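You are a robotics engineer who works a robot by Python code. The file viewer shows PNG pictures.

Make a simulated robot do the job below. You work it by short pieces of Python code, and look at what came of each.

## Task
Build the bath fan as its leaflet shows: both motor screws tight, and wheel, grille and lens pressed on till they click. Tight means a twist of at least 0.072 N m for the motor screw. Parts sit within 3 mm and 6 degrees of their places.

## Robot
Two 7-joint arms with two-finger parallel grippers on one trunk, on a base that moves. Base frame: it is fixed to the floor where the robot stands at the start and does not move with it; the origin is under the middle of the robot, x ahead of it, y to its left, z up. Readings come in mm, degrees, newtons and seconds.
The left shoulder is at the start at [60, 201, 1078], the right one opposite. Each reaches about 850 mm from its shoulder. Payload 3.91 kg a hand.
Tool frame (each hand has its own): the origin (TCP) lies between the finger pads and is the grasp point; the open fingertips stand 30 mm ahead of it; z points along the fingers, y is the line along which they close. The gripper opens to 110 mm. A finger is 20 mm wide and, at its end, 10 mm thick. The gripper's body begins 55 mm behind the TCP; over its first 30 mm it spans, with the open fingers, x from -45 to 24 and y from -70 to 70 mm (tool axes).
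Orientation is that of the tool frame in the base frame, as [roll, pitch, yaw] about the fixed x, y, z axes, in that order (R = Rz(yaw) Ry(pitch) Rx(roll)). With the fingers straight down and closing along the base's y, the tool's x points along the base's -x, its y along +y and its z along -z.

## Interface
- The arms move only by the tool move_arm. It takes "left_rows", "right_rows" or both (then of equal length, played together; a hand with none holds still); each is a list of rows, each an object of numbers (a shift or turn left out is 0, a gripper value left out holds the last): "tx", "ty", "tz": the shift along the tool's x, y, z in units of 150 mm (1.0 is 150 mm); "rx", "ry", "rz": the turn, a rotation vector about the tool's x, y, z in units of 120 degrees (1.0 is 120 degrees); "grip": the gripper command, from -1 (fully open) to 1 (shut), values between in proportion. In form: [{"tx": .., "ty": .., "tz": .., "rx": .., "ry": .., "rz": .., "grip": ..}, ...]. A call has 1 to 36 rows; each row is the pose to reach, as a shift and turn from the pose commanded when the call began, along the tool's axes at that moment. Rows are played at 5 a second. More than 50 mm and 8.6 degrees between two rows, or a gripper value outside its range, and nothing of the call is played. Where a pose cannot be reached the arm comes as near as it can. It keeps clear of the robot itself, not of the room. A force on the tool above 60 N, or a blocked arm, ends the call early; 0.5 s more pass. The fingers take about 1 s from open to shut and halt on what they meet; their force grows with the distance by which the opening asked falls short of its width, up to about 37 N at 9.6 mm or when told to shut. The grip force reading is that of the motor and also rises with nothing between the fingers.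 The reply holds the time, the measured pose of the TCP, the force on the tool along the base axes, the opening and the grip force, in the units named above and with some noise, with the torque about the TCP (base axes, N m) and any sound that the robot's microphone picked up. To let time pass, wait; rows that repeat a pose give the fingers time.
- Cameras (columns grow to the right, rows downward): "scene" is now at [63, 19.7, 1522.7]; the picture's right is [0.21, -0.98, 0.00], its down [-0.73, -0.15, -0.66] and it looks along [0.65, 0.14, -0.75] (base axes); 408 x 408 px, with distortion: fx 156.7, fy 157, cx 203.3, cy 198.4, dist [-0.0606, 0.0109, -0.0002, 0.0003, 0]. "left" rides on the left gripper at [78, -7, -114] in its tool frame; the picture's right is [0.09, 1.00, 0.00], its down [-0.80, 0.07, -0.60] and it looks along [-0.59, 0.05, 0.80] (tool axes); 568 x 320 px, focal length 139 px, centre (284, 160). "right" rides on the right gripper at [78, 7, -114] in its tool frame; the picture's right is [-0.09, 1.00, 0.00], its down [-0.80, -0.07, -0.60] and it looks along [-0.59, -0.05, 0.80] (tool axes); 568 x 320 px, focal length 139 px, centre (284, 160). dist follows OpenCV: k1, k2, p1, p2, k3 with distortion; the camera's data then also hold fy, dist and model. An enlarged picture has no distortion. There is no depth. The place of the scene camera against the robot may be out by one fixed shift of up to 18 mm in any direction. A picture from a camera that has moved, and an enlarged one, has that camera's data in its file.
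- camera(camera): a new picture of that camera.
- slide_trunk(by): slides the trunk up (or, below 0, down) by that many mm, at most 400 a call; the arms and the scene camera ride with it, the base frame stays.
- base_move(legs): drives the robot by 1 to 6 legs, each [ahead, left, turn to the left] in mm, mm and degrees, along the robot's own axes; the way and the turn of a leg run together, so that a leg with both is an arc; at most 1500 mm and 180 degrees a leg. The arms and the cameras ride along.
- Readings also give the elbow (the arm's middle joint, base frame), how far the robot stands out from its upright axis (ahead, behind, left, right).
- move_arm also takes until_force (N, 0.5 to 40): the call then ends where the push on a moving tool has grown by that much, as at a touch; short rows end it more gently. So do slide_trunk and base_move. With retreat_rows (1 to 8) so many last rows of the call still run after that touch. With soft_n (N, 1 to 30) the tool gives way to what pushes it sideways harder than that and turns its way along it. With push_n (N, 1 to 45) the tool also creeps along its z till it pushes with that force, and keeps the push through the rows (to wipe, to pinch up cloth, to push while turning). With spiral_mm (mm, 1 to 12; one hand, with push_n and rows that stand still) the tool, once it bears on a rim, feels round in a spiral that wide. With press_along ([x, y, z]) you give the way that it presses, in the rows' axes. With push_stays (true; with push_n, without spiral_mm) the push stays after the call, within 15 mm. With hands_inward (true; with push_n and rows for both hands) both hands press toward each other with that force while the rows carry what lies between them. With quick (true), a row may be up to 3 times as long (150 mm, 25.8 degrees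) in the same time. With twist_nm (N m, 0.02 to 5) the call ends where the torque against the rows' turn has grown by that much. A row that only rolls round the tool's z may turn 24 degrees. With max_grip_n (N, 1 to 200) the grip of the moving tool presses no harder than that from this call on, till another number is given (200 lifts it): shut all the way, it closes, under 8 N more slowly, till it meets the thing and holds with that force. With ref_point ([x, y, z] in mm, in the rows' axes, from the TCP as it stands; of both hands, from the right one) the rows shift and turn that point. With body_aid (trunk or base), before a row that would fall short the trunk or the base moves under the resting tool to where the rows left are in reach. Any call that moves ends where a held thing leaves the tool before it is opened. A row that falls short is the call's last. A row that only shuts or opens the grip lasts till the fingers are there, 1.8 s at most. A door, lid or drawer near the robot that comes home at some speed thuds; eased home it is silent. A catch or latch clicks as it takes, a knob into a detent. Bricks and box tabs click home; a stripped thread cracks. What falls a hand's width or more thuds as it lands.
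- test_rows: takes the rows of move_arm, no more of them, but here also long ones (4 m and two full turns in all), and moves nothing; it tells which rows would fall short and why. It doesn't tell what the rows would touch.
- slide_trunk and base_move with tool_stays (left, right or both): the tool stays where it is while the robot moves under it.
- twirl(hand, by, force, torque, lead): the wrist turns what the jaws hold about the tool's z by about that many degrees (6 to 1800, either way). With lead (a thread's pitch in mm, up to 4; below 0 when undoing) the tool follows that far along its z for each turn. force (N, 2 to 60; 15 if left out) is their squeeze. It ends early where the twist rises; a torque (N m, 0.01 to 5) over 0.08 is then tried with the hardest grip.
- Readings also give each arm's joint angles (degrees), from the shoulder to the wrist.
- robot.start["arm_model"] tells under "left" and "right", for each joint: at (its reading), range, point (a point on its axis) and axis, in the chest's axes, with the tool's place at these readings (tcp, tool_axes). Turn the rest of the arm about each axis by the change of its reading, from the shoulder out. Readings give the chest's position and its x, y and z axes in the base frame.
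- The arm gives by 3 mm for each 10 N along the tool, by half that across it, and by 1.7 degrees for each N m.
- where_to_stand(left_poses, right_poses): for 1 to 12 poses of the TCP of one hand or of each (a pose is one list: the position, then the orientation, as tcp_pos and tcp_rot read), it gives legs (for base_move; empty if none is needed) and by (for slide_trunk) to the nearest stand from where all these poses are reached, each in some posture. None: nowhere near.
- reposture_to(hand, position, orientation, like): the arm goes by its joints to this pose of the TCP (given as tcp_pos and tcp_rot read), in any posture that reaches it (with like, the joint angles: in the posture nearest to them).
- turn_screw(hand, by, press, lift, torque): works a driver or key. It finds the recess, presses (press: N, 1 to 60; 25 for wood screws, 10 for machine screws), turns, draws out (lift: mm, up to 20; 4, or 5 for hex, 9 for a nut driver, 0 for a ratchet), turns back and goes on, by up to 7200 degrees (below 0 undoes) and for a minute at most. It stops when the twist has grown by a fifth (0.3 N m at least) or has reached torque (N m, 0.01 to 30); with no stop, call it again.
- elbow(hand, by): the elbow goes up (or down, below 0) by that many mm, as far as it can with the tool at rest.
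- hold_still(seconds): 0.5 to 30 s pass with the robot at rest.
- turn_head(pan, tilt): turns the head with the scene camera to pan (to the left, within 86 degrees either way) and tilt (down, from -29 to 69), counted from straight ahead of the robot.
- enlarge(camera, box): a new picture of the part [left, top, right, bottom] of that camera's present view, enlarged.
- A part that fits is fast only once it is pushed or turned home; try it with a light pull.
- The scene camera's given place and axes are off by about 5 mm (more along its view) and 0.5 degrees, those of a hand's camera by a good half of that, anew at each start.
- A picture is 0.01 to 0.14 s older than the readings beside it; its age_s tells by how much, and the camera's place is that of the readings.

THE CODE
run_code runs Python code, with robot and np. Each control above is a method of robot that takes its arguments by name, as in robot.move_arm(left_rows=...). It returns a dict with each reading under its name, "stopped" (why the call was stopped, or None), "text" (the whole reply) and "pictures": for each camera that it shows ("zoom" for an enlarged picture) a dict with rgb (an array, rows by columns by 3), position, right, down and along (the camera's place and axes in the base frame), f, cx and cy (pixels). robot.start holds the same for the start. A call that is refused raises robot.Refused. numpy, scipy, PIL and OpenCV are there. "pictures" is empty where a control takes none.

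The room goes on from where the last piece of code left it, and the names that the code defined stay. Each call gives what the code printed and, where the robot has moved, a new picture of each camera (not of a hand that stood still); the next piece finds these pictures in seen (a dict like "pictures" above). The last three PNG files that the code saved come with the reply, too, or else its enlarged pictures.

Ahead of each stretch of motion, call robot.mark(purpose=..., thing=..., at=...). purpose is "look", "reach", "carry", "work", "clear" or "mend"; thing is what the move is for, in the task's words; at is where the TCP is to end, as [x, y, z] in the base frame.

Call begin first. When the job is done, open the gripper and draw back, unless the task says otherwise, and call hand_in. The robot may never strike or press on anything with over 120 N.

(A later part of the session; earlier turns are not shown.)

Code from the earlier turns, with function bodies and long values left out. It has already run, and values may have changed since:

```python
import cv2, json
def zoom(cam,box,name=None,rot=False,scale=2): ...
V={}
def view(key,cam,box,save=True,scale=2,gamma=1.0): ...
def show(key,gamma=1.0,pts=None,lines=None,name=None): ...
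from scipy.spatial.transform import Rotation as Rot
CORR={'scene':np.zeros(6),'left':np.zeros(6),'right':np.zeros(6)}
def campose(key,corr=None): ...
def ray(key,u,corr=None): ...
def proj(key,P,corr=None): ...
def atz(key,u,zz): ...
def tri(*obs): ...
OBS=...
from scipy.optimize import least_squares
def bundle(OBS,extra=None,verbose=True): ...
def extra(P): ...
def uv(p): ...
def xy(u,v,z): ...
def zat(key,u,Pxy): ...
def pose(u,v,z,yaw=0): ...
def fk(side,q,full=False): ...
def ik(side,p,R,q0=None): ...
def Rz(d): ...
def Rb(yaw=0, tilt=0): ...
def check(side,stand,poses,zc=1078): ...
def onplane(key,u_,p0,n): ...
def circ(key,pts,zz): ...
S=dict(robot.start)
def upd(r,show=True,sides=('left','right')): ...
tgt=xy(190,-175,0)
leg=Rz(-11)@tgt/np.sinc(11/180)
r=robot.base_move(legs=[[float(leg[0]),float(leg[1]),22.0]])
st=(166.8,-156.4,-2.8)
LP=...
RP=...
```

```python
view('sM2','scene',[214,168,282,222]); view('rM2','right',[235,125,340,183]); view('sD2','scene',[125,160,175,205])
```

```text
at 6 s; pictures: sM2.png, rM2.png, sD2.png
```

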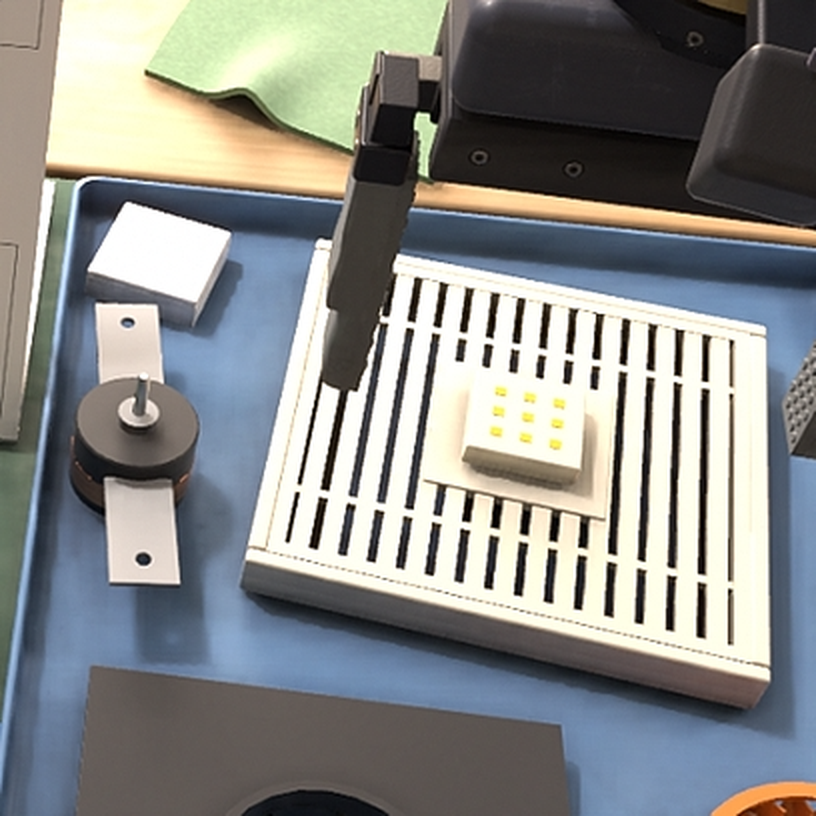

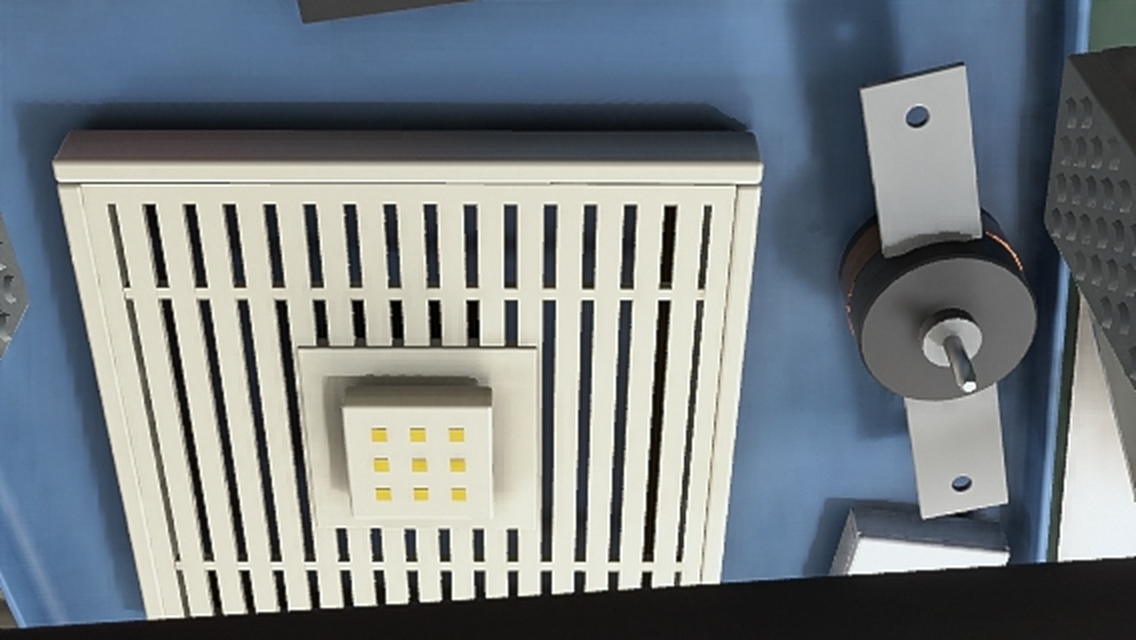

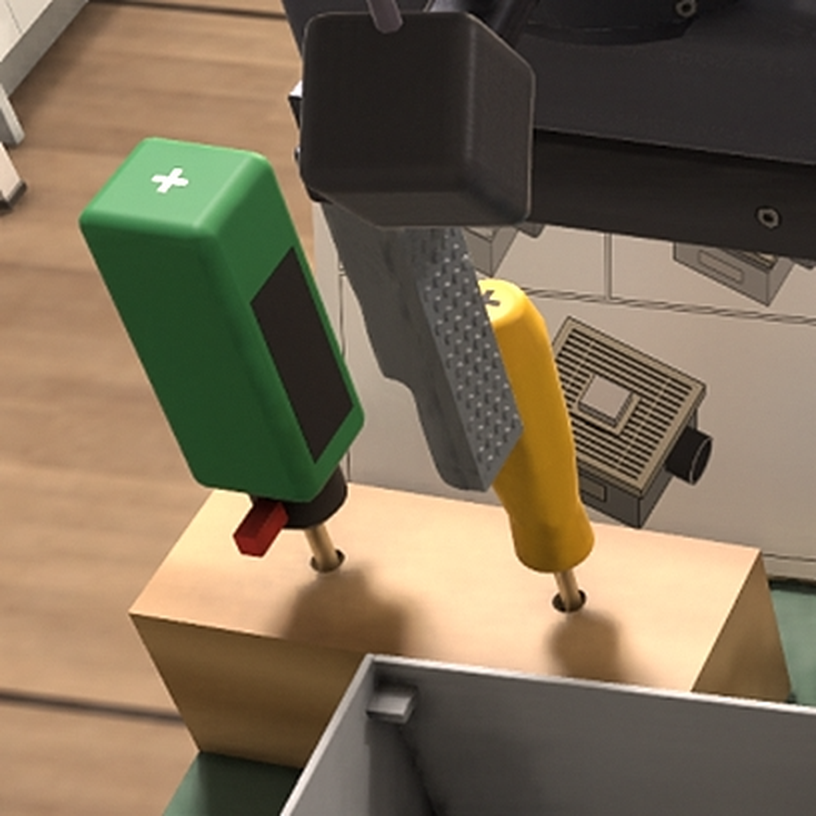

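```python
def add(d):
    for k,o in d.items(): OBS.setdefault(k,[]); OBS[k]+=o
add({'hNL':[('sH2',(3,503)),('lH2',(877,69))],
'hNR':[('sH2',(552,587)),('lH2',(270,43))],
'hFR':[('sH2',(681,142)),('lH2',(265,589)),('rH2',(285,608))],
'hFL':[('sH2',(226,88)),('lH2',(689,601)),('rH2',(757,545)),('sD2',(368,654))],
'bNL':[('sH2',(104,633))],'bNR':[('sH2',(587,708)),('rH2',(284,68))],
'postL':[('sH2',(240.5,382)),('lH2',(639,337.5)),('rH2',(662,285))],
'postR':[('sH2',(573.5,429)),('lH2',(331.5,326.5))],
'holeE':[('sD2',(327,561)),('sD',(416,675)),('lD',(389,215)),('rD',(520,216))],
'blkNL':[('sD2',(129,614)),('lH2',(839,626))],'blkFR':[('sD2',(760,548))],
'pNL':[('sT2',(25,507)),('lT2',(1010,103)),('rT2',(997,31))],
'pNR':[('sT2',(442,570)),('lT2',(472,83)),('rT2',(469,129))],
'pFL':[('sT2',(59,178)),('lT2',(1115,597)),('rT2',(981,564))],
'pFR':[('sT2',(406,222)),('lT2',(712,585)),('rT2',(588,617))],
'scr1':[('sT2',(590,563)),('rT2',(303,194.5))],'scr2':[('sT2',(707,580)),('rT2',(177,217))],
'hub':[('sT2',(605,365)),('lT2',(389,407)),('rT2',(347.5,481.5))],
'sbNR':[('sT2',(751,628)),('lT2',(79,52)),('rT2',(124,179))],
'sbFR':[('sT2',(734,561)),('lT2',(147,154)),('rT2',(164,271))],
'mh1':[('sM',(436,684)),('sM2',(143.5,559)),('rM2',(917.5,116))],
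'mh2':[('sM',(254,315)),('sM2',(127.5,323)),('rM2',(961.5,483.5))],
'shaft':[('sM',(344,367)),('sM2',(144,376)),('rM2',(969,386))],
'led':[('sG',(391,326)),('sM2',(528,417.5)),('rM2',(419.5,465))],
'padNL':[('sG',(301,416)),('sM2',(423,480)),('rM2',(537,348))],
'padNR':[('sG',(503,412)),('sM2',(605,518)),('rM2',(298,349))],
'drvtop':[('sD',(204,208)),('lD',(651,541)),('sD2',(170,180))],
'lensNL':[('sM',(139,256)),('sM2',(87,270))],'lensNR':[('sM',(361,265)),('sM2',(196,301))],
'lensFR':[('sM',(373,137)),('sM2',(231,232))],'lensFL':[('sM',(161,127)),('sM2',(127,202))],
})
SHOT={}
def shotid(key):
    z=V[key]; return z.get('shot') or (z['cam'],)+tuple(np.round(np.array(z['position'])/20).astype(int))
for k in V: V[k]['shot']=V[k]['cam']+('1' if k.endswith('2') else '0')
for k in V: print(k,V[k]['position'],np.round(V[k]['along'],4).tolist())
def campose(key,corr=None):
    z=V[key]; cc=(corr or CORR); c=cc[z['cam']]+cc.get(z.get('shot'),0)
    if 'R' not in z:
        R=np.array([z['right'],z['down'],z['along']]).T
        U_,_,Vt=np.linalg.svd(R); z['R']=U_@Vt
    R=z['R']
    return np.array(z['position'])+R@c[:3], R@cv2.Rodrigues(np.radians(c[3:]))[0]
def bundle(OBS,extra=None,verbose=True):
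    names=list(OBS)
    P0=np.array([tri(*OBS[k])[0] for k in names])
    keys=sorted({key for k in names for key,_ in OBS[k]})
    shots=sorted({V[k]['shot'] for k in keys})
    cams=['scene','left','right']+shots; n=6*len(cams)
    x0=np.concatenate([CORR.get(c,np.zeros(6)) for c in cams]+[P0.ravel()])
    ob=[(i,keys.index(key),np.array([(u[0]/V[key]['scale']-V[key]['cx'])/V[key]['f'],(u[1]/V[key]['scale']-V[key]['cy'])/V[key]['f'],1.])) for i,k in enumerate(names) for key,u in OBS[k]]
    I=np.array([o[0] for o in ob]);K=np.array([o[1] for o in ob]);D=np.array([o[2]/np.linalg.norm(o[2]) for o in ob])
    def unpack(x):
        return {c:x[6*i:6*i+6] for i,c in enumerate(cams)}, dict(zip(names,x[n:].reshape(-1,3)))
    def res(x):
        corr,P=unpack(x); cp=[campose(k,corr) for k in keys]
        p=np.array([c[0] for c in cp])[K]; d=np.einsum('nij,nj->ni',np.array([c[1] for c in cp])[K],D)
        e=x[n:].reshape(-1,3)[I]-p; dist=np.linalg.norm(e,axis=1,keepdims=True); e=e-d*(e*d).sum(1,keepdims=True)
        r=list((e/(0.1+dist*0.0005)).ravel())
        r+=list(corr['scene']/np.array([9,9,10,.4,.4,.4]))
        for c in ('left','right'): r+=list(corr[c]/np.array([2,2,2.5,.25,.25,.25]))
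        for c in shots: r+=list(corr[c]/np.array([.6,.6,.6,.07,.07,.07]))
        if extra: r+=extra(P)
        return np.array(r)
    s=least_squares(res,x0,loss='soft_l1',f_scale=2,max_nfev=25)
    corr,P=unpack(s.x); CORR.update(corr)
    if verbose:
        for c,v in corr.items(): print(c,np.round(v,2).tolist())
        for k in names: print(k,uv(P[k]),tri(*OBS[k])[1])
    return P
P=bundle(OBS,extra)
```

```text
sH [  63.    19.7 1522.7] [0.6479, 0.1362, -0.7495]
lH [ 321.   197.6 1306.8] [0.5923, 0.0519, -0.8041]
rH [ 358.2  -77.8 1297.5] [0.593, -0.0522, -0.8036]
sT [  63.    19.7 1522.7] [0.6479, 0.1362, -0.7495]
lT [ 321.   197.6 1306.8] [0.5923, 0.0519, -0.8041]
rT [ 358.2  -77.8 1297.5] [0.593, -0.0522, -0.8036]
sD [  63.    19.7 1522.7] [0.6479, 0.1362, -0.7495]
lD [ 321.   197.6 1306.8] [0.5923, 0.0519, -0.8041]
rD [ 358.2  -77.8 1297.5] [0.593, -0.0522, -0.8036]
sM [  63.    19.7 1522.7] [0.6479, 0.1362, -0.7495]
sG [  63.    19.7 1522.7] [0.6479, 0.1362, -0.7495]
sB [  63.    19.7 1522.7] [0.6479, 0.1362, -0.7495]
lBase [ 321.   197.6 1306.8] [0.5923, 0.0519, -0.8041]
rBase [ 358.2  -77.8 1297.5] [0.593, -0.0522, -0.8036]
sL [  63.    19.7 1522.7] [0.6479, 0.1362, -0.7495]
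rL [ 358.2  -77.8 1297.5] [0.593, -0.0522, -0.8036]
sH2 [ 264.   -45.2 1522.7] [0.5673, 0.3413, -0.7495]
lH2 [ 448.   205.9 1307.3] [0.5414, 0.2416, -0.8053]
rH2 [ 576.7  -41.7 1296.6] [0.5764, 0.145, -0.8042]
sT2 [ 264.   -45.2 1522.7] [0.5673, 0.3413, -0.7495]
lT2 [ 448.   205.9 1307.3] [0.5414, 0.2416, -0.8053]
rT2 [ 576.7  -41.7 1296.6] [0.5764, 0.145, -0.8042]
sM2 [ 264.   -45.2 1522.7] [0.5673, 0.3413, -0.7495]
rM2 [ 576.7  -41.7 1296.6] [0.5764, 0.145, -0.8042]
sD2 [ 264.   -45.2 1522.7] [0.5673, 0.3413, -0.7495]
scene [-3.6, -3.92, 7.12, -0.08, -0.21, 0.18]
left [-2.41, -0.86, -0.17, 0.04, -0.12, 0.28]
right [1.46, 3.07, 2.01, 0.27, -0.27, 0.11]
left0 [-0.18, -0.38, -0.52, 0.07, -0.03, -0.01]
left1 [-0.01, 0.29, 0.51, -0.06, 0.02, 0.03]
right0 [-0.15, 0.44, 0.6, -0.01, -0.02, -0.02]
right1 [0.28, -0.2, -0.46, 0.03, 0.0, 0.02]
scene0 [0.23, 0.23, -0.07, -0.0, -0.01, 0.01]
scene1 [-0.25, -0.25, 0.09, 0.0, 0.0, -0.0]
hNL [480.5 208.9 967.1] [0.3, 0.2, 0.4, 0.3, 0.2]
hNR [479.9  10.2 966.7] [0.3, 0.2, 0.7, 0.8, 0.2]
hFR [679.  10. 967.] [0.3, 0.4, 0.5, 0.4, 0.3, 0.2]
hFL [679.3 208.8 967. ] [0.1, 0.8, 0.2, 0.5, 0.5, 0.2]
bNL [480.  207.8 862.7] [0.3, 0.4, 0.2, 0.2]
bNR [480.7  10.3 863. ] [0.8, 0.7, 0.8, 0.6, 0.3]
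postL [579.7 181.4 896.7] [0.1, 0.0, 0.5, 0.1, 0.2, 0.4]
postR [579.5  37.6 896.8] [0.1, 0.1, 0.1, 0.1]
holeE [743.7 259.5 932.5] [0.1, 0.2, 0.3, 0.3, 0.4, 0.2, 0.3]
blkNL [711.1 312.6 932.7] [0.3, 0.2, 0.2, 0.4]
blkFR [769.5 120.7 932.6] [0.4, 0.7, 0.5, 0.8]
pNL [ 494.3 -152.9  880.8] [0.8, 0.3, 0.7, 0.4, 0.6, 0.4]
pNR [ 494.  -343.9  880.7] [0.1, 0.2, 0.7, 0.6, 0.3, 0.1]
pFL [ 684.9 -153.3  880.8] [0.1, 0.2, 0.1, 0.0, 0.2]
scr1 [ 504.3 -408.1  891.7] [0.4, 0.1, 0.4, 0.7, 0.3]
scr2 [ 504.4 -457.9  891.9] [0.2, 0.1, 0.3, 0.4, 0.1]
hub [ 603.3 -429.5  896.6] [0.1, 0.1, 0.1, 0.1, 0.1]
mh1 [ 731.8 -170.4  897.2] [0.2, 0.3, 0.2, 0.2, 0.2]
sbNR [ 489.9 -477.2  881.4] [0.7, 0.0, 0.2, 0.6, 0.2, 0.2]
sbFR [ 519.4 -477.4  881.3] [0.5, 0.4, 0.2, 0.1, 0.1, 0.3]
pFR [ 683.9 -343.6  882.6] [0.2, 0.2, 0.1]
mh2 [ 875.  -154.1  896.6] [0.2, 0.2, 0.1]
shaft [ 803.8 -162.2  934.3] [0.2, 0.3, 0.1]
led [ 837.2 -337.3  900.7] [0.2, 0.2, 0.0]
padNL [ 803.3 -292.2  888.7] [0.2, 0.3, 0.2]
padNR [ 793.2 -370.7  887.9] [0.4, 0.5, 0.1]
drvtop [ 741.7  257.8 1088.8] [0.0, 0.2, 0.1]
lensNL [ 922.3 -131.9  883.8] [0.3, 0.3]
lensNR [ 903.5 -186.9  887.7] [0.9, 0.9]
lensFR [ 957.5 -202.   887.6] [0.2, 0.2]
lensFL [ 979.5 -147.9  882.2] [0.3, 0.3]
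at 6 s; pictures: none, as the robot has not moved
```

```python
from scipy.spatial.transform import Slerp
def cur(side):
    return np.array(S[side+'_tcp_pos'],float), Rot.from_euler('xyz',S[side+'_tcp_rot'],degrees=True).as_matrix()
def g_of(mm): return float(np.clip(1-2*mm/110.,-1,1))
def mkrows(side,pts,R1=None,opening=None,step=40.,rstep=7.5,blend=35.,rspan=(0,1),gspan=(0,.8),hold=0,ease=True,n=None):
    p0,R0=cur(side); R1=R0 if R1 is None else R1
    pts=[p0]+[np.array(p,float) for p in pts]
    dense=[pts[0]]
    for i in range(1,len(pts)-1):
        a,b,c=pts[i-1],pts[i],pts[i+1]; la,lc=np.linalg.norm(b-a),np.linalg.norm(c-b)
        s=b+(a-b)/la*min(blend,la*.5); e=b+(c-b)/lc*min(blend,lc*.5)
        dense+=[(1-t)**2*s+2*t*(1-t)*b+t*t*e for t in np.linspace(0,1,12)]
    dense=np.array(dense+[pts[-1]]); L=np.r_[0,np.cumsum(np.linalg.norm(np.diff(dense,axis=0),axis=1)+1e-9)]
    rv=Rot.from_matrix(R0.T@R1).as_rotvec(); o0=S[side+'_opening']
    def build(n):
        w=np.ones(n)
        if ease and n>=3:
            w=np.minimum(1,np.minimum(np.arange(n)+1,n-np.arange(n))/3.)
        f=np.cumsum(w)/w.sum()
        Pp=np.array([np.interp(f*L[-1],L,dense[:,j]) for j in range(3)]).T
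        fr=np.clip((f-rspan[0])/(rspan[1]-rspan[0]),0,1)
        return f,Pp,fr
    if n is None:
        for n in range(1,37):
            f,Pp,fr=build(n)
            if np.linalg.norm(np.diff(np.vstack([p0,Pp]),axis=0),axis=1).max()<=step and np.diff(np.r_[0,fr]).max()*np.degrees(np.linalg.norm(rv))<=rstep: break
    f,Pp,fr=build(n); rows=[]
    for k in range(n):
        t=R0.T@(Pp[k]-p0)/150.; r_=np.degrees(rv*fr[k])/120.
        row=dict(tx=float(t[0]),ty=float(t[1]),tz=float(t[2]),rx=float(r_[0]),ry=float(r_[1]),rz=float(r_[2]))
        if opening is not None and f[k]>=gspan[0]: row['grip']=g_of(opening)
        rows.append(row)
    return rows+[dict(rows[-1]) for _ in range(hold)]
def go(side,pts,R1=None,opening=None,mv={},test=False,**kw):
    rows=mkrows(side,pts,R1,opening,**kw)
    if test:
        print(len(rows),robot.test_rows(**{side+'_rows':rows})['text']); return
    return upd(robot.move_arm(**{side+'_rows':rows},**mv),sides=(side,))
def mark(purpose,thing,p): robot.mark(purpose=purpose,thing=thing,at=[float(x) for x in p])
NS=[1]
_view=view
def view(key,cam,box,**kw):
    z=_view(key,cam,[int(round(b)) for b in box],**kw); z['shot']=cam+'@%.1f'%S['time_s']; return z
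def look(key,cam,Pw,half,**kw):
    z=robot.camera(camera=cam)['pictures'][cam]; z.update(cam=cam,scale=1); V['_']=z
    u=proj('_',Pw); h,w=z['rgb'].shape[:2]
    if 'dist' in z:
        q=(u-[z['cx'],z['cy']])/z['f']; r2=q@q; u=q*(1+z['dist'][0]*r2+z['dist'][1]*r2*r2)*z['f']+[z['cx'],z['cy']]
    hx,hy=half,half*h/w
    u=np.clip(u,[hx,hy],[w-hx,h-hy])
    return view(key,cam,[u[0]-hx,u[1]-hy,u[0]+hx,u[1]+hy],**kw)
view('lF0','left',[170,105,400,215])
mc=(P['mh1']+P['mh2'])/2; d=uv(P['mh2'])-uv(P['mh1']); myaw=np.degrees(np.arctan2(d[1],d[0])); print(uv(mc),myaw)
pre=np.array([mc[0],mc[1],985.])
go('left',[xy(780,-150,1060),pre],Rb(myaw),82,test=True)
mark('reach','motor',[mc[0],mc[1],917])
go('left',[xy(780,-150,1060),pre],Rb(myaw),82)
view('lM3','left',[190,30,390,185]); look('sM3','scene',mc+[0,0,30],25)
```

```text
[ 803.4 -162.3  896.9] 6.519098693668546
12 every row is in reach
t 9.2 stopped: None | left joints allow a turn about the tool's z of: [210.0, -150.0] / stops so far: 1
   left uv [ 804.1 -163.4  986. ] rot [179.9, -0.1, -151.3] F [0.9, 0.0, -0.5] M [-0.01, 0.01, 0.01] open 82.0 gf 0.0
at 9 s; pictures: scene, left, lF0.png, lM3.png, sM3.png
```

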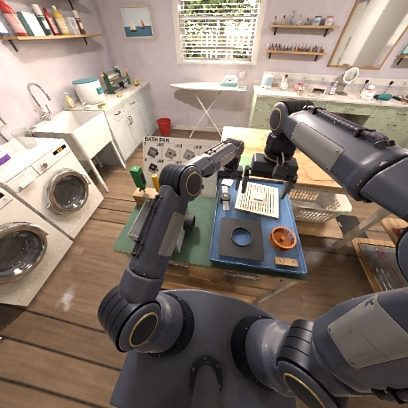

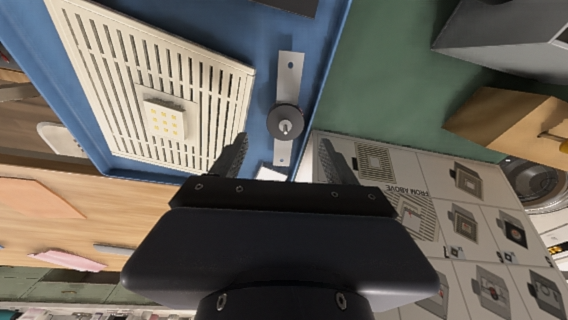

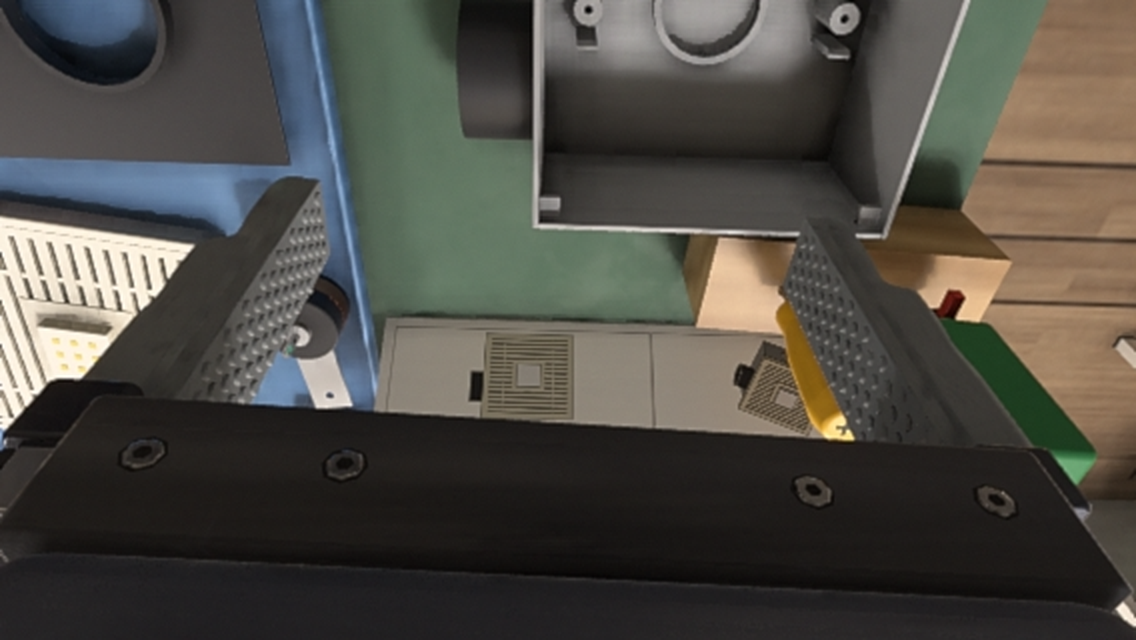

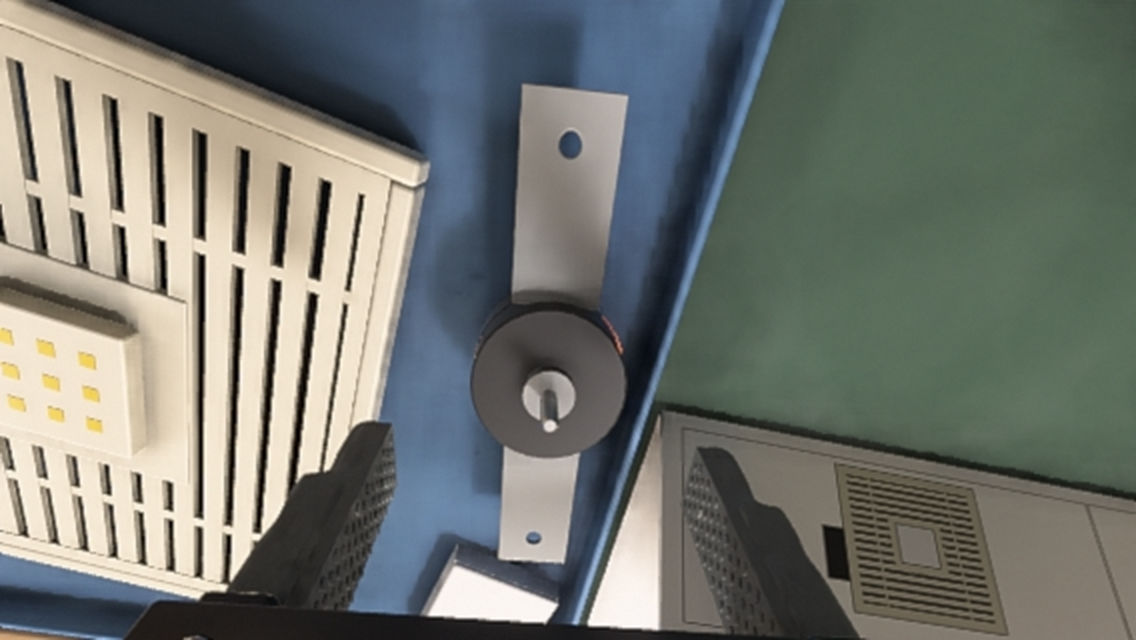

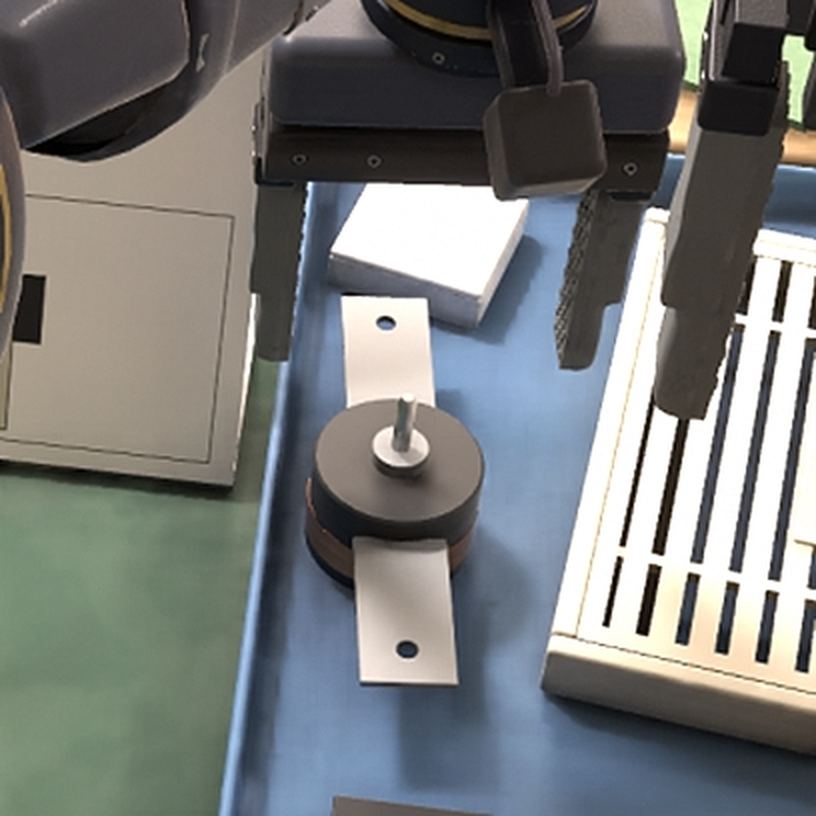

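```python
add({'mh1':[('lM3',(570.5,144.5))],'mh2':[('lM3',(533.5,538))],'shaft':[('lM3',(550.5,426))],'led':[('lM3',(51,381.5))],'padNL':[('lM3',(186,303))]})
P=bundle(OBS,extra,False)
print({k:np.round(CORR[k],2).tolist() for k in CORR})
for k in ('mh1','mh2','shaft','led','postL','postR','hNL','hFR'): print(k,uv(P[k]),tri(*OBS[k])[1])
def intool(side,key,u_,ax,val):
    p0,R0=cur(side); p,d=ray(key,u_); p=R0.T@(p-p0); d=R0.T@d; return p+d*(val-p[ax])/d[ax]
for u_ in [(391,424),(697,448),(396,484),(683,505)]: print(intool('left','lM3',u_,2,30))
# tray rim: match its line in two views
for zz in (878,882,886,890): print(zz,uv(atz('lM3',(668,350),zz)),uv(atz('lM3',(776,10),zz)),uv(atz('rM2',(1046,540),zz)),uv(atz('rT2',(1050,600),zz)))
view('lH3','left',[420,0,568,165])
```

```text
{'scene': [-3.71, -3.78, 6.7, -0.06, -0.16, 0.2], 'left': [-2.35, -0.8, -0.0, 0.02, -0.16, 0.31], 'right': [1.06, 3.15, 1.96, 0.25, -0.31, 0.13], 'left0': [-0.19, -0.39, -0.59, 0.07, -0.03, -0.02], 'left1': [-0.16, 0.34, 0.48, -0.07, 0.01, 0.02], 'right0': [-0.12, 0.4, 0.59, -0.0, -0.02, -0.01], 'right1': [0.21, -0.16, -0.45, 0.02, -0.0, 0.02], 'scene0': [0.19, 0.26, -0.08, -0.0, -0.01, 0.01], 'scene1': [-0.21, -0.28, 0.1, 0.0, 0.01, -0.0], 'left@9.2': [0.17, -0.03, 0.08, 0.0, 0.01, 0.02]}
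mh1 [ 732.4 -171.2  896.7] [0.2, 0.3, 0.3, 0.2, 0.2, 0.1]
mh2 [ 875.7 -154.9  896.2] [0.1, 0.2, 0.0, 0.0]
shaft [ 803.9 -162.9  934.4] [0.2, 0.3, 0.1, 0.2]
led [ 837.5 -338.3  900.7] [0.2, 0.2, 0.1, 0.0]
postL [580.2 181.3 896.2] [0.1, 0.0, 0.5, 0.1, 0.2, 0.4]
postR [580.   37.3 896.2] [0.1, 0.1, 0.1, 0.1]
hNL [480.9 208.8 966.7] [0.3, 0.2, 0.4, 0.3, 0.2]
hFR [679.5   9.6 966.6] [0.3, 0.4, 0.5, 0.4, 0.3, 0.2]
[  7.5 -44.1  30. ]
[ 7.  40.8 30. ]
[-11.6 -44.   30. ]
[-12.1  41.2  30. ]
878 [ 789.7 -118.4  878. ] [ 690.1 -119.6  878. ] [ 923.9 -118.7  878. ] [ 709.4 -119.5  878. ]
882 [ 788.5 -119.6  882. ] [ 690.8 -120.8  882. ] [ 920.  -119.9  882. ] [ 707.6 -120.8  882. ]
886 [ 787.4 -120.7  886. ] [ 691.4 -121.9  886. ] [ 916.2 -121.2  886. ] [ 705.8 -122.1  886. ]
890 [ 786.3 -121.8  890. ] [ 692.1 -123.   890. ] [ 912.4 -122.5  890. ] [ 704.  -123.4  890. ]
at 9 s; pictures: lH3.png
```

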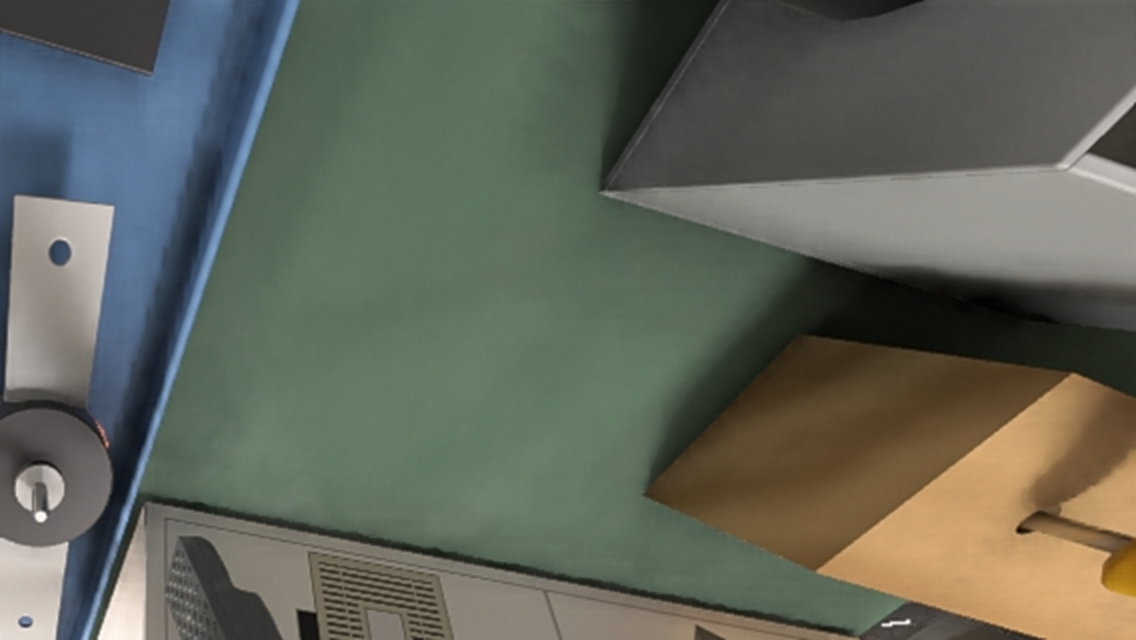

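```python
r=robot.camera(camera='left'); print(r['text'], r.keys())
z=r['pictures']['left']; p0,R0=cur('left')
print(z['position'],V['lM3']['position'],R0.T@(z['position']-p0)); print(np.round(R0.T@np.array([z['right'],z['down'],z['along']]).T,4).T.tolist())
print(S['chest position'],S['robot x, y, heading'],V['sM3']['position'],np.round(V['sM3']['along'],4).tolist(),S['right_tcp_pos'],S['right_tcp_rot'])
z=robot.camera(camera='right')['pictures']['right']; print(z['position'],np.round(z['along'],4).tolist())
```

```text
taken dict_keys(['stopped', 'text', 'taken', 'pictures'])
[ 741.4  106.3 1100.9] [ 741.4  106.3 1100.9] [  78.4   -6.5 -114.8]
[[0.0877, 0.9961, -0.0013], [-0.8011, 0.0698, -0.5944], [-0.592, 0.0532, 0.8042]]
[212.8, -84.4, 1078.8] [213.2, -82.5, 19.2] [ 265.5  -45.6 1522.7] [0.5665, 0.3415, -0.75] [652.5, -22.5, 1184.3] [180.0, -0.1, -160.9]
[ 575.9  -41.5 1296.4] [0.5751, 0.1429, -0.8055]
at 9 s; pictures: none, as the robot has not moved
```

```python
MOUNT={'left':dict(position=np.array([77.7,-6.7,-114.3]),right=np.array([0.0875,0.9962,0]),down=np.array([-0.8008,0.0703,-0.5948]),along=np.array([-0.5925,0.052,0.8039])),
'right':dict(position=np.array([77.8,6.7,-113.7]),right=np.array([-0.0875,0.9962,0]),down=np.array([-0.8008,-0.0703,-0.5948]),along=np.array([-0.5925,-0.052,0.8039]))}
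def T(key):
    z={k:v for k,v in V[key].items() if k not in('R','shot')}; z.update(MOUNT[z['cam']]); V['T'+key]=z; return 'T'+key
for key,us in (('lF0',[(319,180),(803,218),(328,256),(781,291)]),('lM3',[(391,424),(697,448),(396,484),(683,505)])):
    print([atz(T(key),u_,30) for u_ in us])
view('rF0','right',[200,115,375,200],gamma=.7)
view('lF1','left',[222,118,345,178],gamma=.55)
```

```text
[array([  6.9, -58.5,  30. ]), array([ 6.4, 53.4, 30. ]), array([-13.1, -58.9,  30. ]), array([-14.3,  53.8,  30. ])]
[array([  6.8, -44.6,  30. ]), array([ 6.4, 40. , 30. ]), array([-12.2, -44.6,  30. ]), array([-12.7,  40.4,  30. ])]
at 9 s; pictures: rF0.png, lF1.png
```

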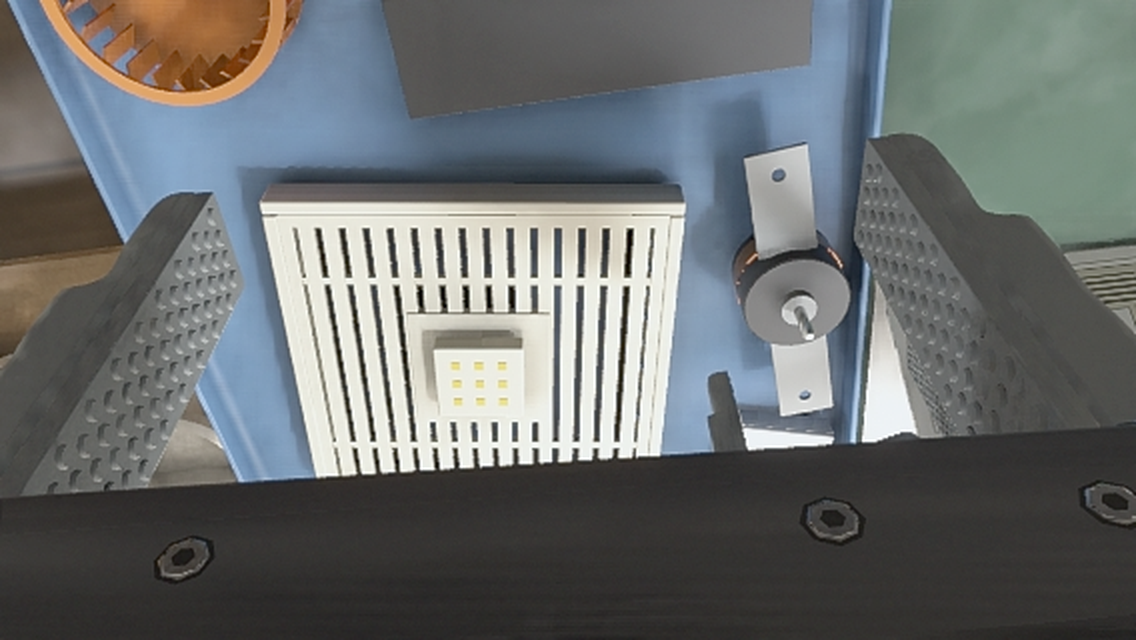

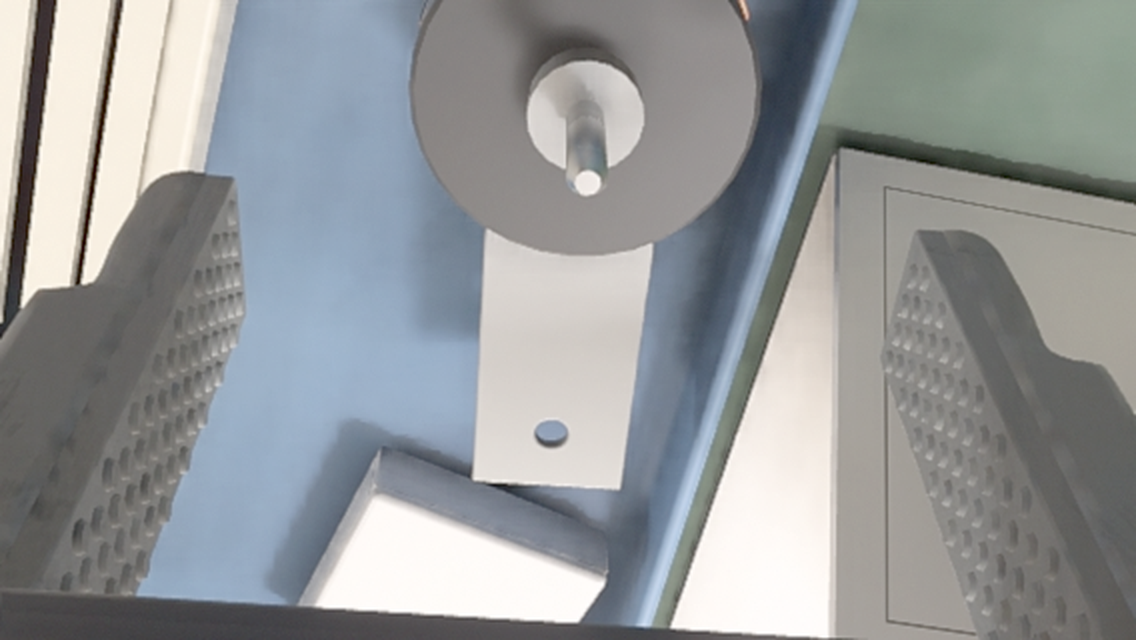

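```python
print([atz(T('rF0'),u_,30) for u_ in [(213,193),(869,137),(243,283),(855,234)]])
FING=[]
for key,o,us in (('lF0',110,[(319,180),(803,218),(328,256),(781,291)]),('lF1',82,[(234,178),(917,230),(244,314),(884,360)]),('rF0',110,[(213,193),(869,137),(243,283),(855,234)])):
    for u_,(sx,sy) in zip(us,[(1,-1),(1,1),(-1,-1),(-1,1)]): FING.append((T(key),u_,np.array([10*sx,(o/2+1.2)*sy,30.])))
import inspect
def bundle(OBS,extra=None,verbose=True):
    names=list(OBS)
    P0=np.array([tri(*OBS[k])[0] for k in names])
    keys=sorted({key for k in names for key,_ in OBS[k]})
    shots=sorted({V[k]['shot'] for k in keys})
    cams=['scene','left','right']+shots; n=6*len(cams)
    x0=np.concatenate([CORR.get(c,np.zeros(6)) for c in cams]+[P0.ravel()])
    ob=[(i,keys.index(key),np.array([(u[0]/V[key]['scale']-V[key]['cx'])/V[key]['f'],(u[1]/V[key]['scale']-V[key]['cy'])/V[key]['f'],1.])) for i,k in enumerate(names) for key,u in OBS[k]]
    I=np.array([o[0] for o in ob]);K=np.array([o[1] for o in ob]);D=np.array([o[2]/np.linalg.norm(o[2]) for o in ob])
    def unpack(x):
        return {c:x[6*i:6*i+6] for i,c in enumerate(cams)}, dict(zip(names,x[n:].reshape(-1,3)))
    def res(x):
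        corr,P=unpack(x); cp=[campose(k,corr) for k in keys]
        p=np.array([c[0] for c in cp])[K]; d=np.einsum('nij,nj->ni',np.array([c[1] for c in cp])[K],D)
        e=x[n:].reshape(-1,3)[I]-p; dist=np.linalg.norm(e,axis=1,keepdims=True); e=e-d*(e*d).sum(1,keepdims=True)
        r=list((e/(0.1+dist*0.0005)).ravel())
        r+=list(corr['scene']/np.array([9,9,10,.4,.4,.4]))
        for c in ('left','right'): r+=list(corr[c]/np.array([2.5,2.5,3,.3,.3,.3]))
        for c in shots: r+=list(corr[c]/np.array([.7,.7,.7,.08,.08,.08]))
        for key,u_,X in FING:
            p_,d_=ray(key,u_,corr); e_=X-p_; r+=list((e_-d_*(e_@d_))/0.7)
        if extra: r+=extra(P)
        return np.array(r)
    s=least_squares(res,x0,loss='soft_l1',f_scale=2,max_nfev=25)
    corr,P=unpack(s.x); CORR.update(corr)
    if verbose:
        for c,v in corr.items(): print(c,np.round(v,2).tolist())
        for k in (names if verbose is True else verbose): print(k,uv(P[k]),tri(*OBS[k])[1])
    return P
add({'hFR':[('lH3',(1066,168))],'blkFR':[('lH3',(817,570))],'pFL':[('lH3',(153,73))],'mh2':[('lF1',(551,433))],'shaft':[('lF1',(587.5,183))]})
P=bundle(OBS,extra)
```

```text
[array([  5.6, -58.5,  30. ]), array([ 5.8, 55.9, 30. ]), array([-13.4, -58.7,  30. ]), array([-13.2,  55.6,  30. ])]
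scene [-6.36, -1.68, 5.99, -0.08, -0.13, 0.24]
left [0.14, -3.45, -0.97, -0.03, -0.15, 0.34]
right [2.25, 0.05, 1.16, 0.29, -0.33, 0.18]
left0 [-0.93, -0.57, -0.54, 0.13, -0.07, -0.01]
left1 [-0.25, 0.36, 0.71, -0.06, -0.02, 0.04]
left@9.2 [0.17, -0.16, 0.36, -0.05, 0.03, 0.01]
right0 [-0.1, 0.56, 0.21, 0.0, -0.03, -0.02]
right1 [0.75, 0.09, -0.54, 0.0, 0.02, 0.03]
scene0 [0.37, 0.46, -0.28, -0.01, -0.0, 0.01]
scene1 [-0.41, -0.47, 0.31, 0.0, -0.0, 0.0]
hNL [478.7 211.  966.1] [0.3, 0.3, 0.4, 0.3, 0.2]
hNR [477.8  12.4 965.7] [0.3, 0.2, 0.7, 0.8, 0.2]
hFR [676.9  11.8 966.2] [0.3, 0.4, 0.4, 0.5, 0.3, 0.3, 0.4]
hFL [677.5 210.6 966. ] [0.1, 0.8, 0.2, 0.6, 0.4, 0.2]
bNL [478.2 210.  861.5] [0.3, 0.4, 0.2, 0.2]
bNR [478.6  12.4 861.8] [0.7, 0.7, 0.8, 0.6, 0.3]
postL [577.9 183.5 895.6] [0.1, 0.0, 0.5, 0.1, 0.2, 0.4]
postR [577.5  39.6 895.6] [0.0, 0.0, 0.1, 0.1]
holeE [742.5 261.4 931.1] [0.1, 0.2, 0.3, 0.3, 0.4, 0.2, 0.3]
blkNL [709.9 314.7 931.2] [0.2, 0.2, 0.2, 0.3]
blkFR [767.9 122.4 931.1] [0.5, 0.6, 0.4, 0.9, 0.5]
pNL [ 492.  -150.9  879.4] [0.8, 0.3, 0.7, 0.4, 0.6, 0.4]
pNR [ 491.3 -342.2  879.4] [0.1, 0.2, 0.7, 0.6, 0.2, 0.1]
pFL [ 682.9 -151.7  879.4] [0.1, 0.2, 0.1, 0.1, 0.1, 0.2]
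scr1 [ 501.6 -406.4  890.5] [0.4, 0.1, 0.4, 0.7, 0.3]
scr2 [ 501.5 -456.3  890.7] [0.2, 0.1, 0.3, 0.4, 0.1]
hub [ 600.6 -428.   895.4] [0.1, 0.1, 0.1, 0.1, 0.1]
mh1 [ 729.6 -169.1  896. ] [0.2, 0.2, 0.3, 0.2, 0.1, 0.2]
sbNR [ 487.  -475.6  880.2] [0.7, 0.0, 0.2, 0.6, 0.3, 0.2]
sbFR [ 516.6 -475.8  880.1] [0.5, 0.4, 0.2, 0.1, 0.1, 0.3]
pFR [ 681.4 -342.2  881.5] [0.2, 0.2, 0.1]
mh2 [ 872.8 -152.9  895.5] [0.1, 0.2, 0.1, 0.0, 0.1]
shaft [ 800.9 -160.9  933.8] [0.3, 0.4, 0.1, 0.2, 0.2]
led [ 834.6 -336.1  899.8] [0.2, 0.2, 0.1, 0.0]
padNL [ 801.5 -291.   887. ] [0.3, 0.3, 0.2, 0.1]
padNR [ 790.7 -369.5  886.7] [0.4, 0.5, 0.1]
drvtop [ 740.3  259.7 1087.6] [0.1, 0.2, 0.1]
lensNL [ 920.5 -130.7  882.4] [0.3, 0.3]
lensNR [ 901.6 -185.8  886.3] [0.9, 0.9]
lensFR [ 955.7 -200.9  886.3] [0.2, 0.2]
lensFL [ 977.7 -146.9  880.8] [0.3, 0.3]
at 9 s; pictures: none, as the robot has not moved
```

```python
b=atz('sT',(300,601),861.5); rim=zat('sT',(301,574),b); print(uv(b),rim)
mc=(P['mh1']+P['mh2'])/2; d=uv(P['mh2'])-uv(P['mh1']); myaw=np.degrees(np.arctan2(d[1],d[0])); print(uv(mc),myaw)
if rim[0][2]<886:
    go('left',[[mc[0],mc[1],960],[mc[0],mc[1],918]],Rb(myaw),70,step=25)
    print(S['left_force'])
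    if abs(S['left_force'][2])<3:
        upd(robot.move_arm(left_rows=[{'grip':1}]),sides=('left',))
    view('lM4','left',[190,5,390,185])
```

```text
[ 464.7 -233.1  861.5] (array([518.6, -39.3, 882.3]), np.float64(2.750013866771568))
[ 801.2 -161.   895.7] 6.4615238417183445
t 11.2 stopped: None | left joints allow a turn about the tool's z of: [210.0, -150.0] / stops so far: 1
   left uv [ 801.5 -160.1  919.5] rot [-179.7, -0.1, -151.7] F [-0.1, -0.2, 0.7] M [0.0, 0.01, 0.02] open 70.0 gf 0.1
[-0.1, -0.2, 0.7]
t 12.4 stopped: None | left joints allow a turn about the tool's z of: [210.0, -150.0] / stops so far: 1
   left uv [ 801.4 -160.2  919.9] rot [-179.9, 0.0, -151.8] F [-0.6, 0.8, 0.0] M [-0.05, 0.06, -0.03] open 55.3 gf 36.6
at 12 s; pictures: scene, left, lM4.png
```

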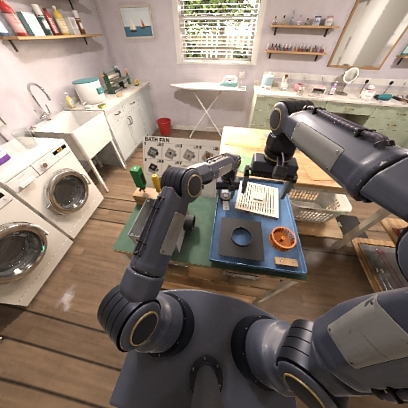

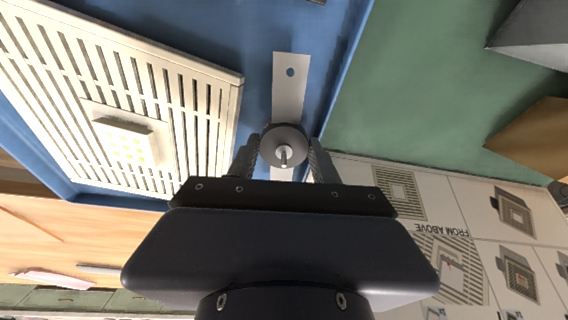

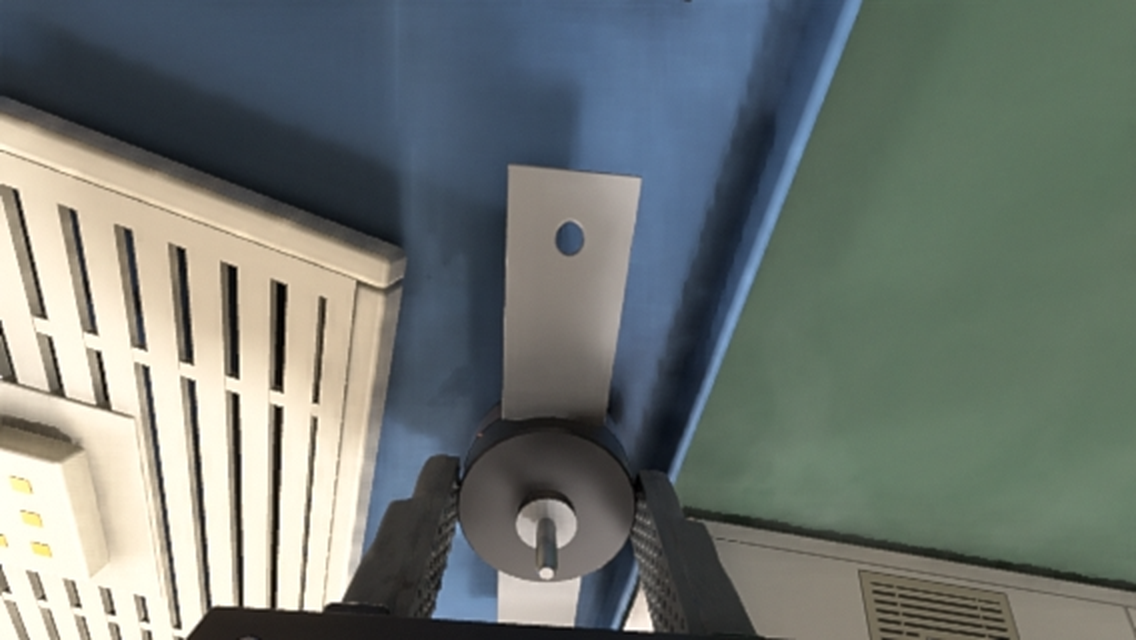

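```python
print('in tool',atz(T('lM4'),(569.5,238),23.7),atz(T('lM4'),(546.5,573),-14.3),atz(T('lM4'),(547,511),14))
hc=(P['postL']+P['postR'])/2
pts=[xy(801,-161,1000),xy(700,-60,1050),[hc[0],hc[1],1050],[hc[0],hc[1],955]]
mark('carry','motor',[hc[0],hc[1],921])
go('left',pts,Rb(89.9),rspan=(.15,.8),test=True)
go('left',pts,Rb(89.9),rspan=(.15,.8))
view('lM5','left',[170,5,410,185]); look('sH5','scene',hc+[0,0,30],36); view('rH5','right',[385,0,568,125])
```

```text
in tool [71.5 -0.5 23.7] [  1.2  -0.2 -14.3] [ 2.3 -0.1 14. ]
20 every row is in reach
t 16.8 stopped: None | left joints allow a turn about the tool's z of: [290.0, -150.0] / stops so far: 1
   left uv [576.7 110.  952.9] rot [179.8, -0.2, -68.0] F [-0.4, -0.3, -4.9] M [-0.04, -0.01, -0.03] open 55.3 gf 36.7
at 17 s; pictures: scene, left, lM5.png, sH5.png, rH5.png
```

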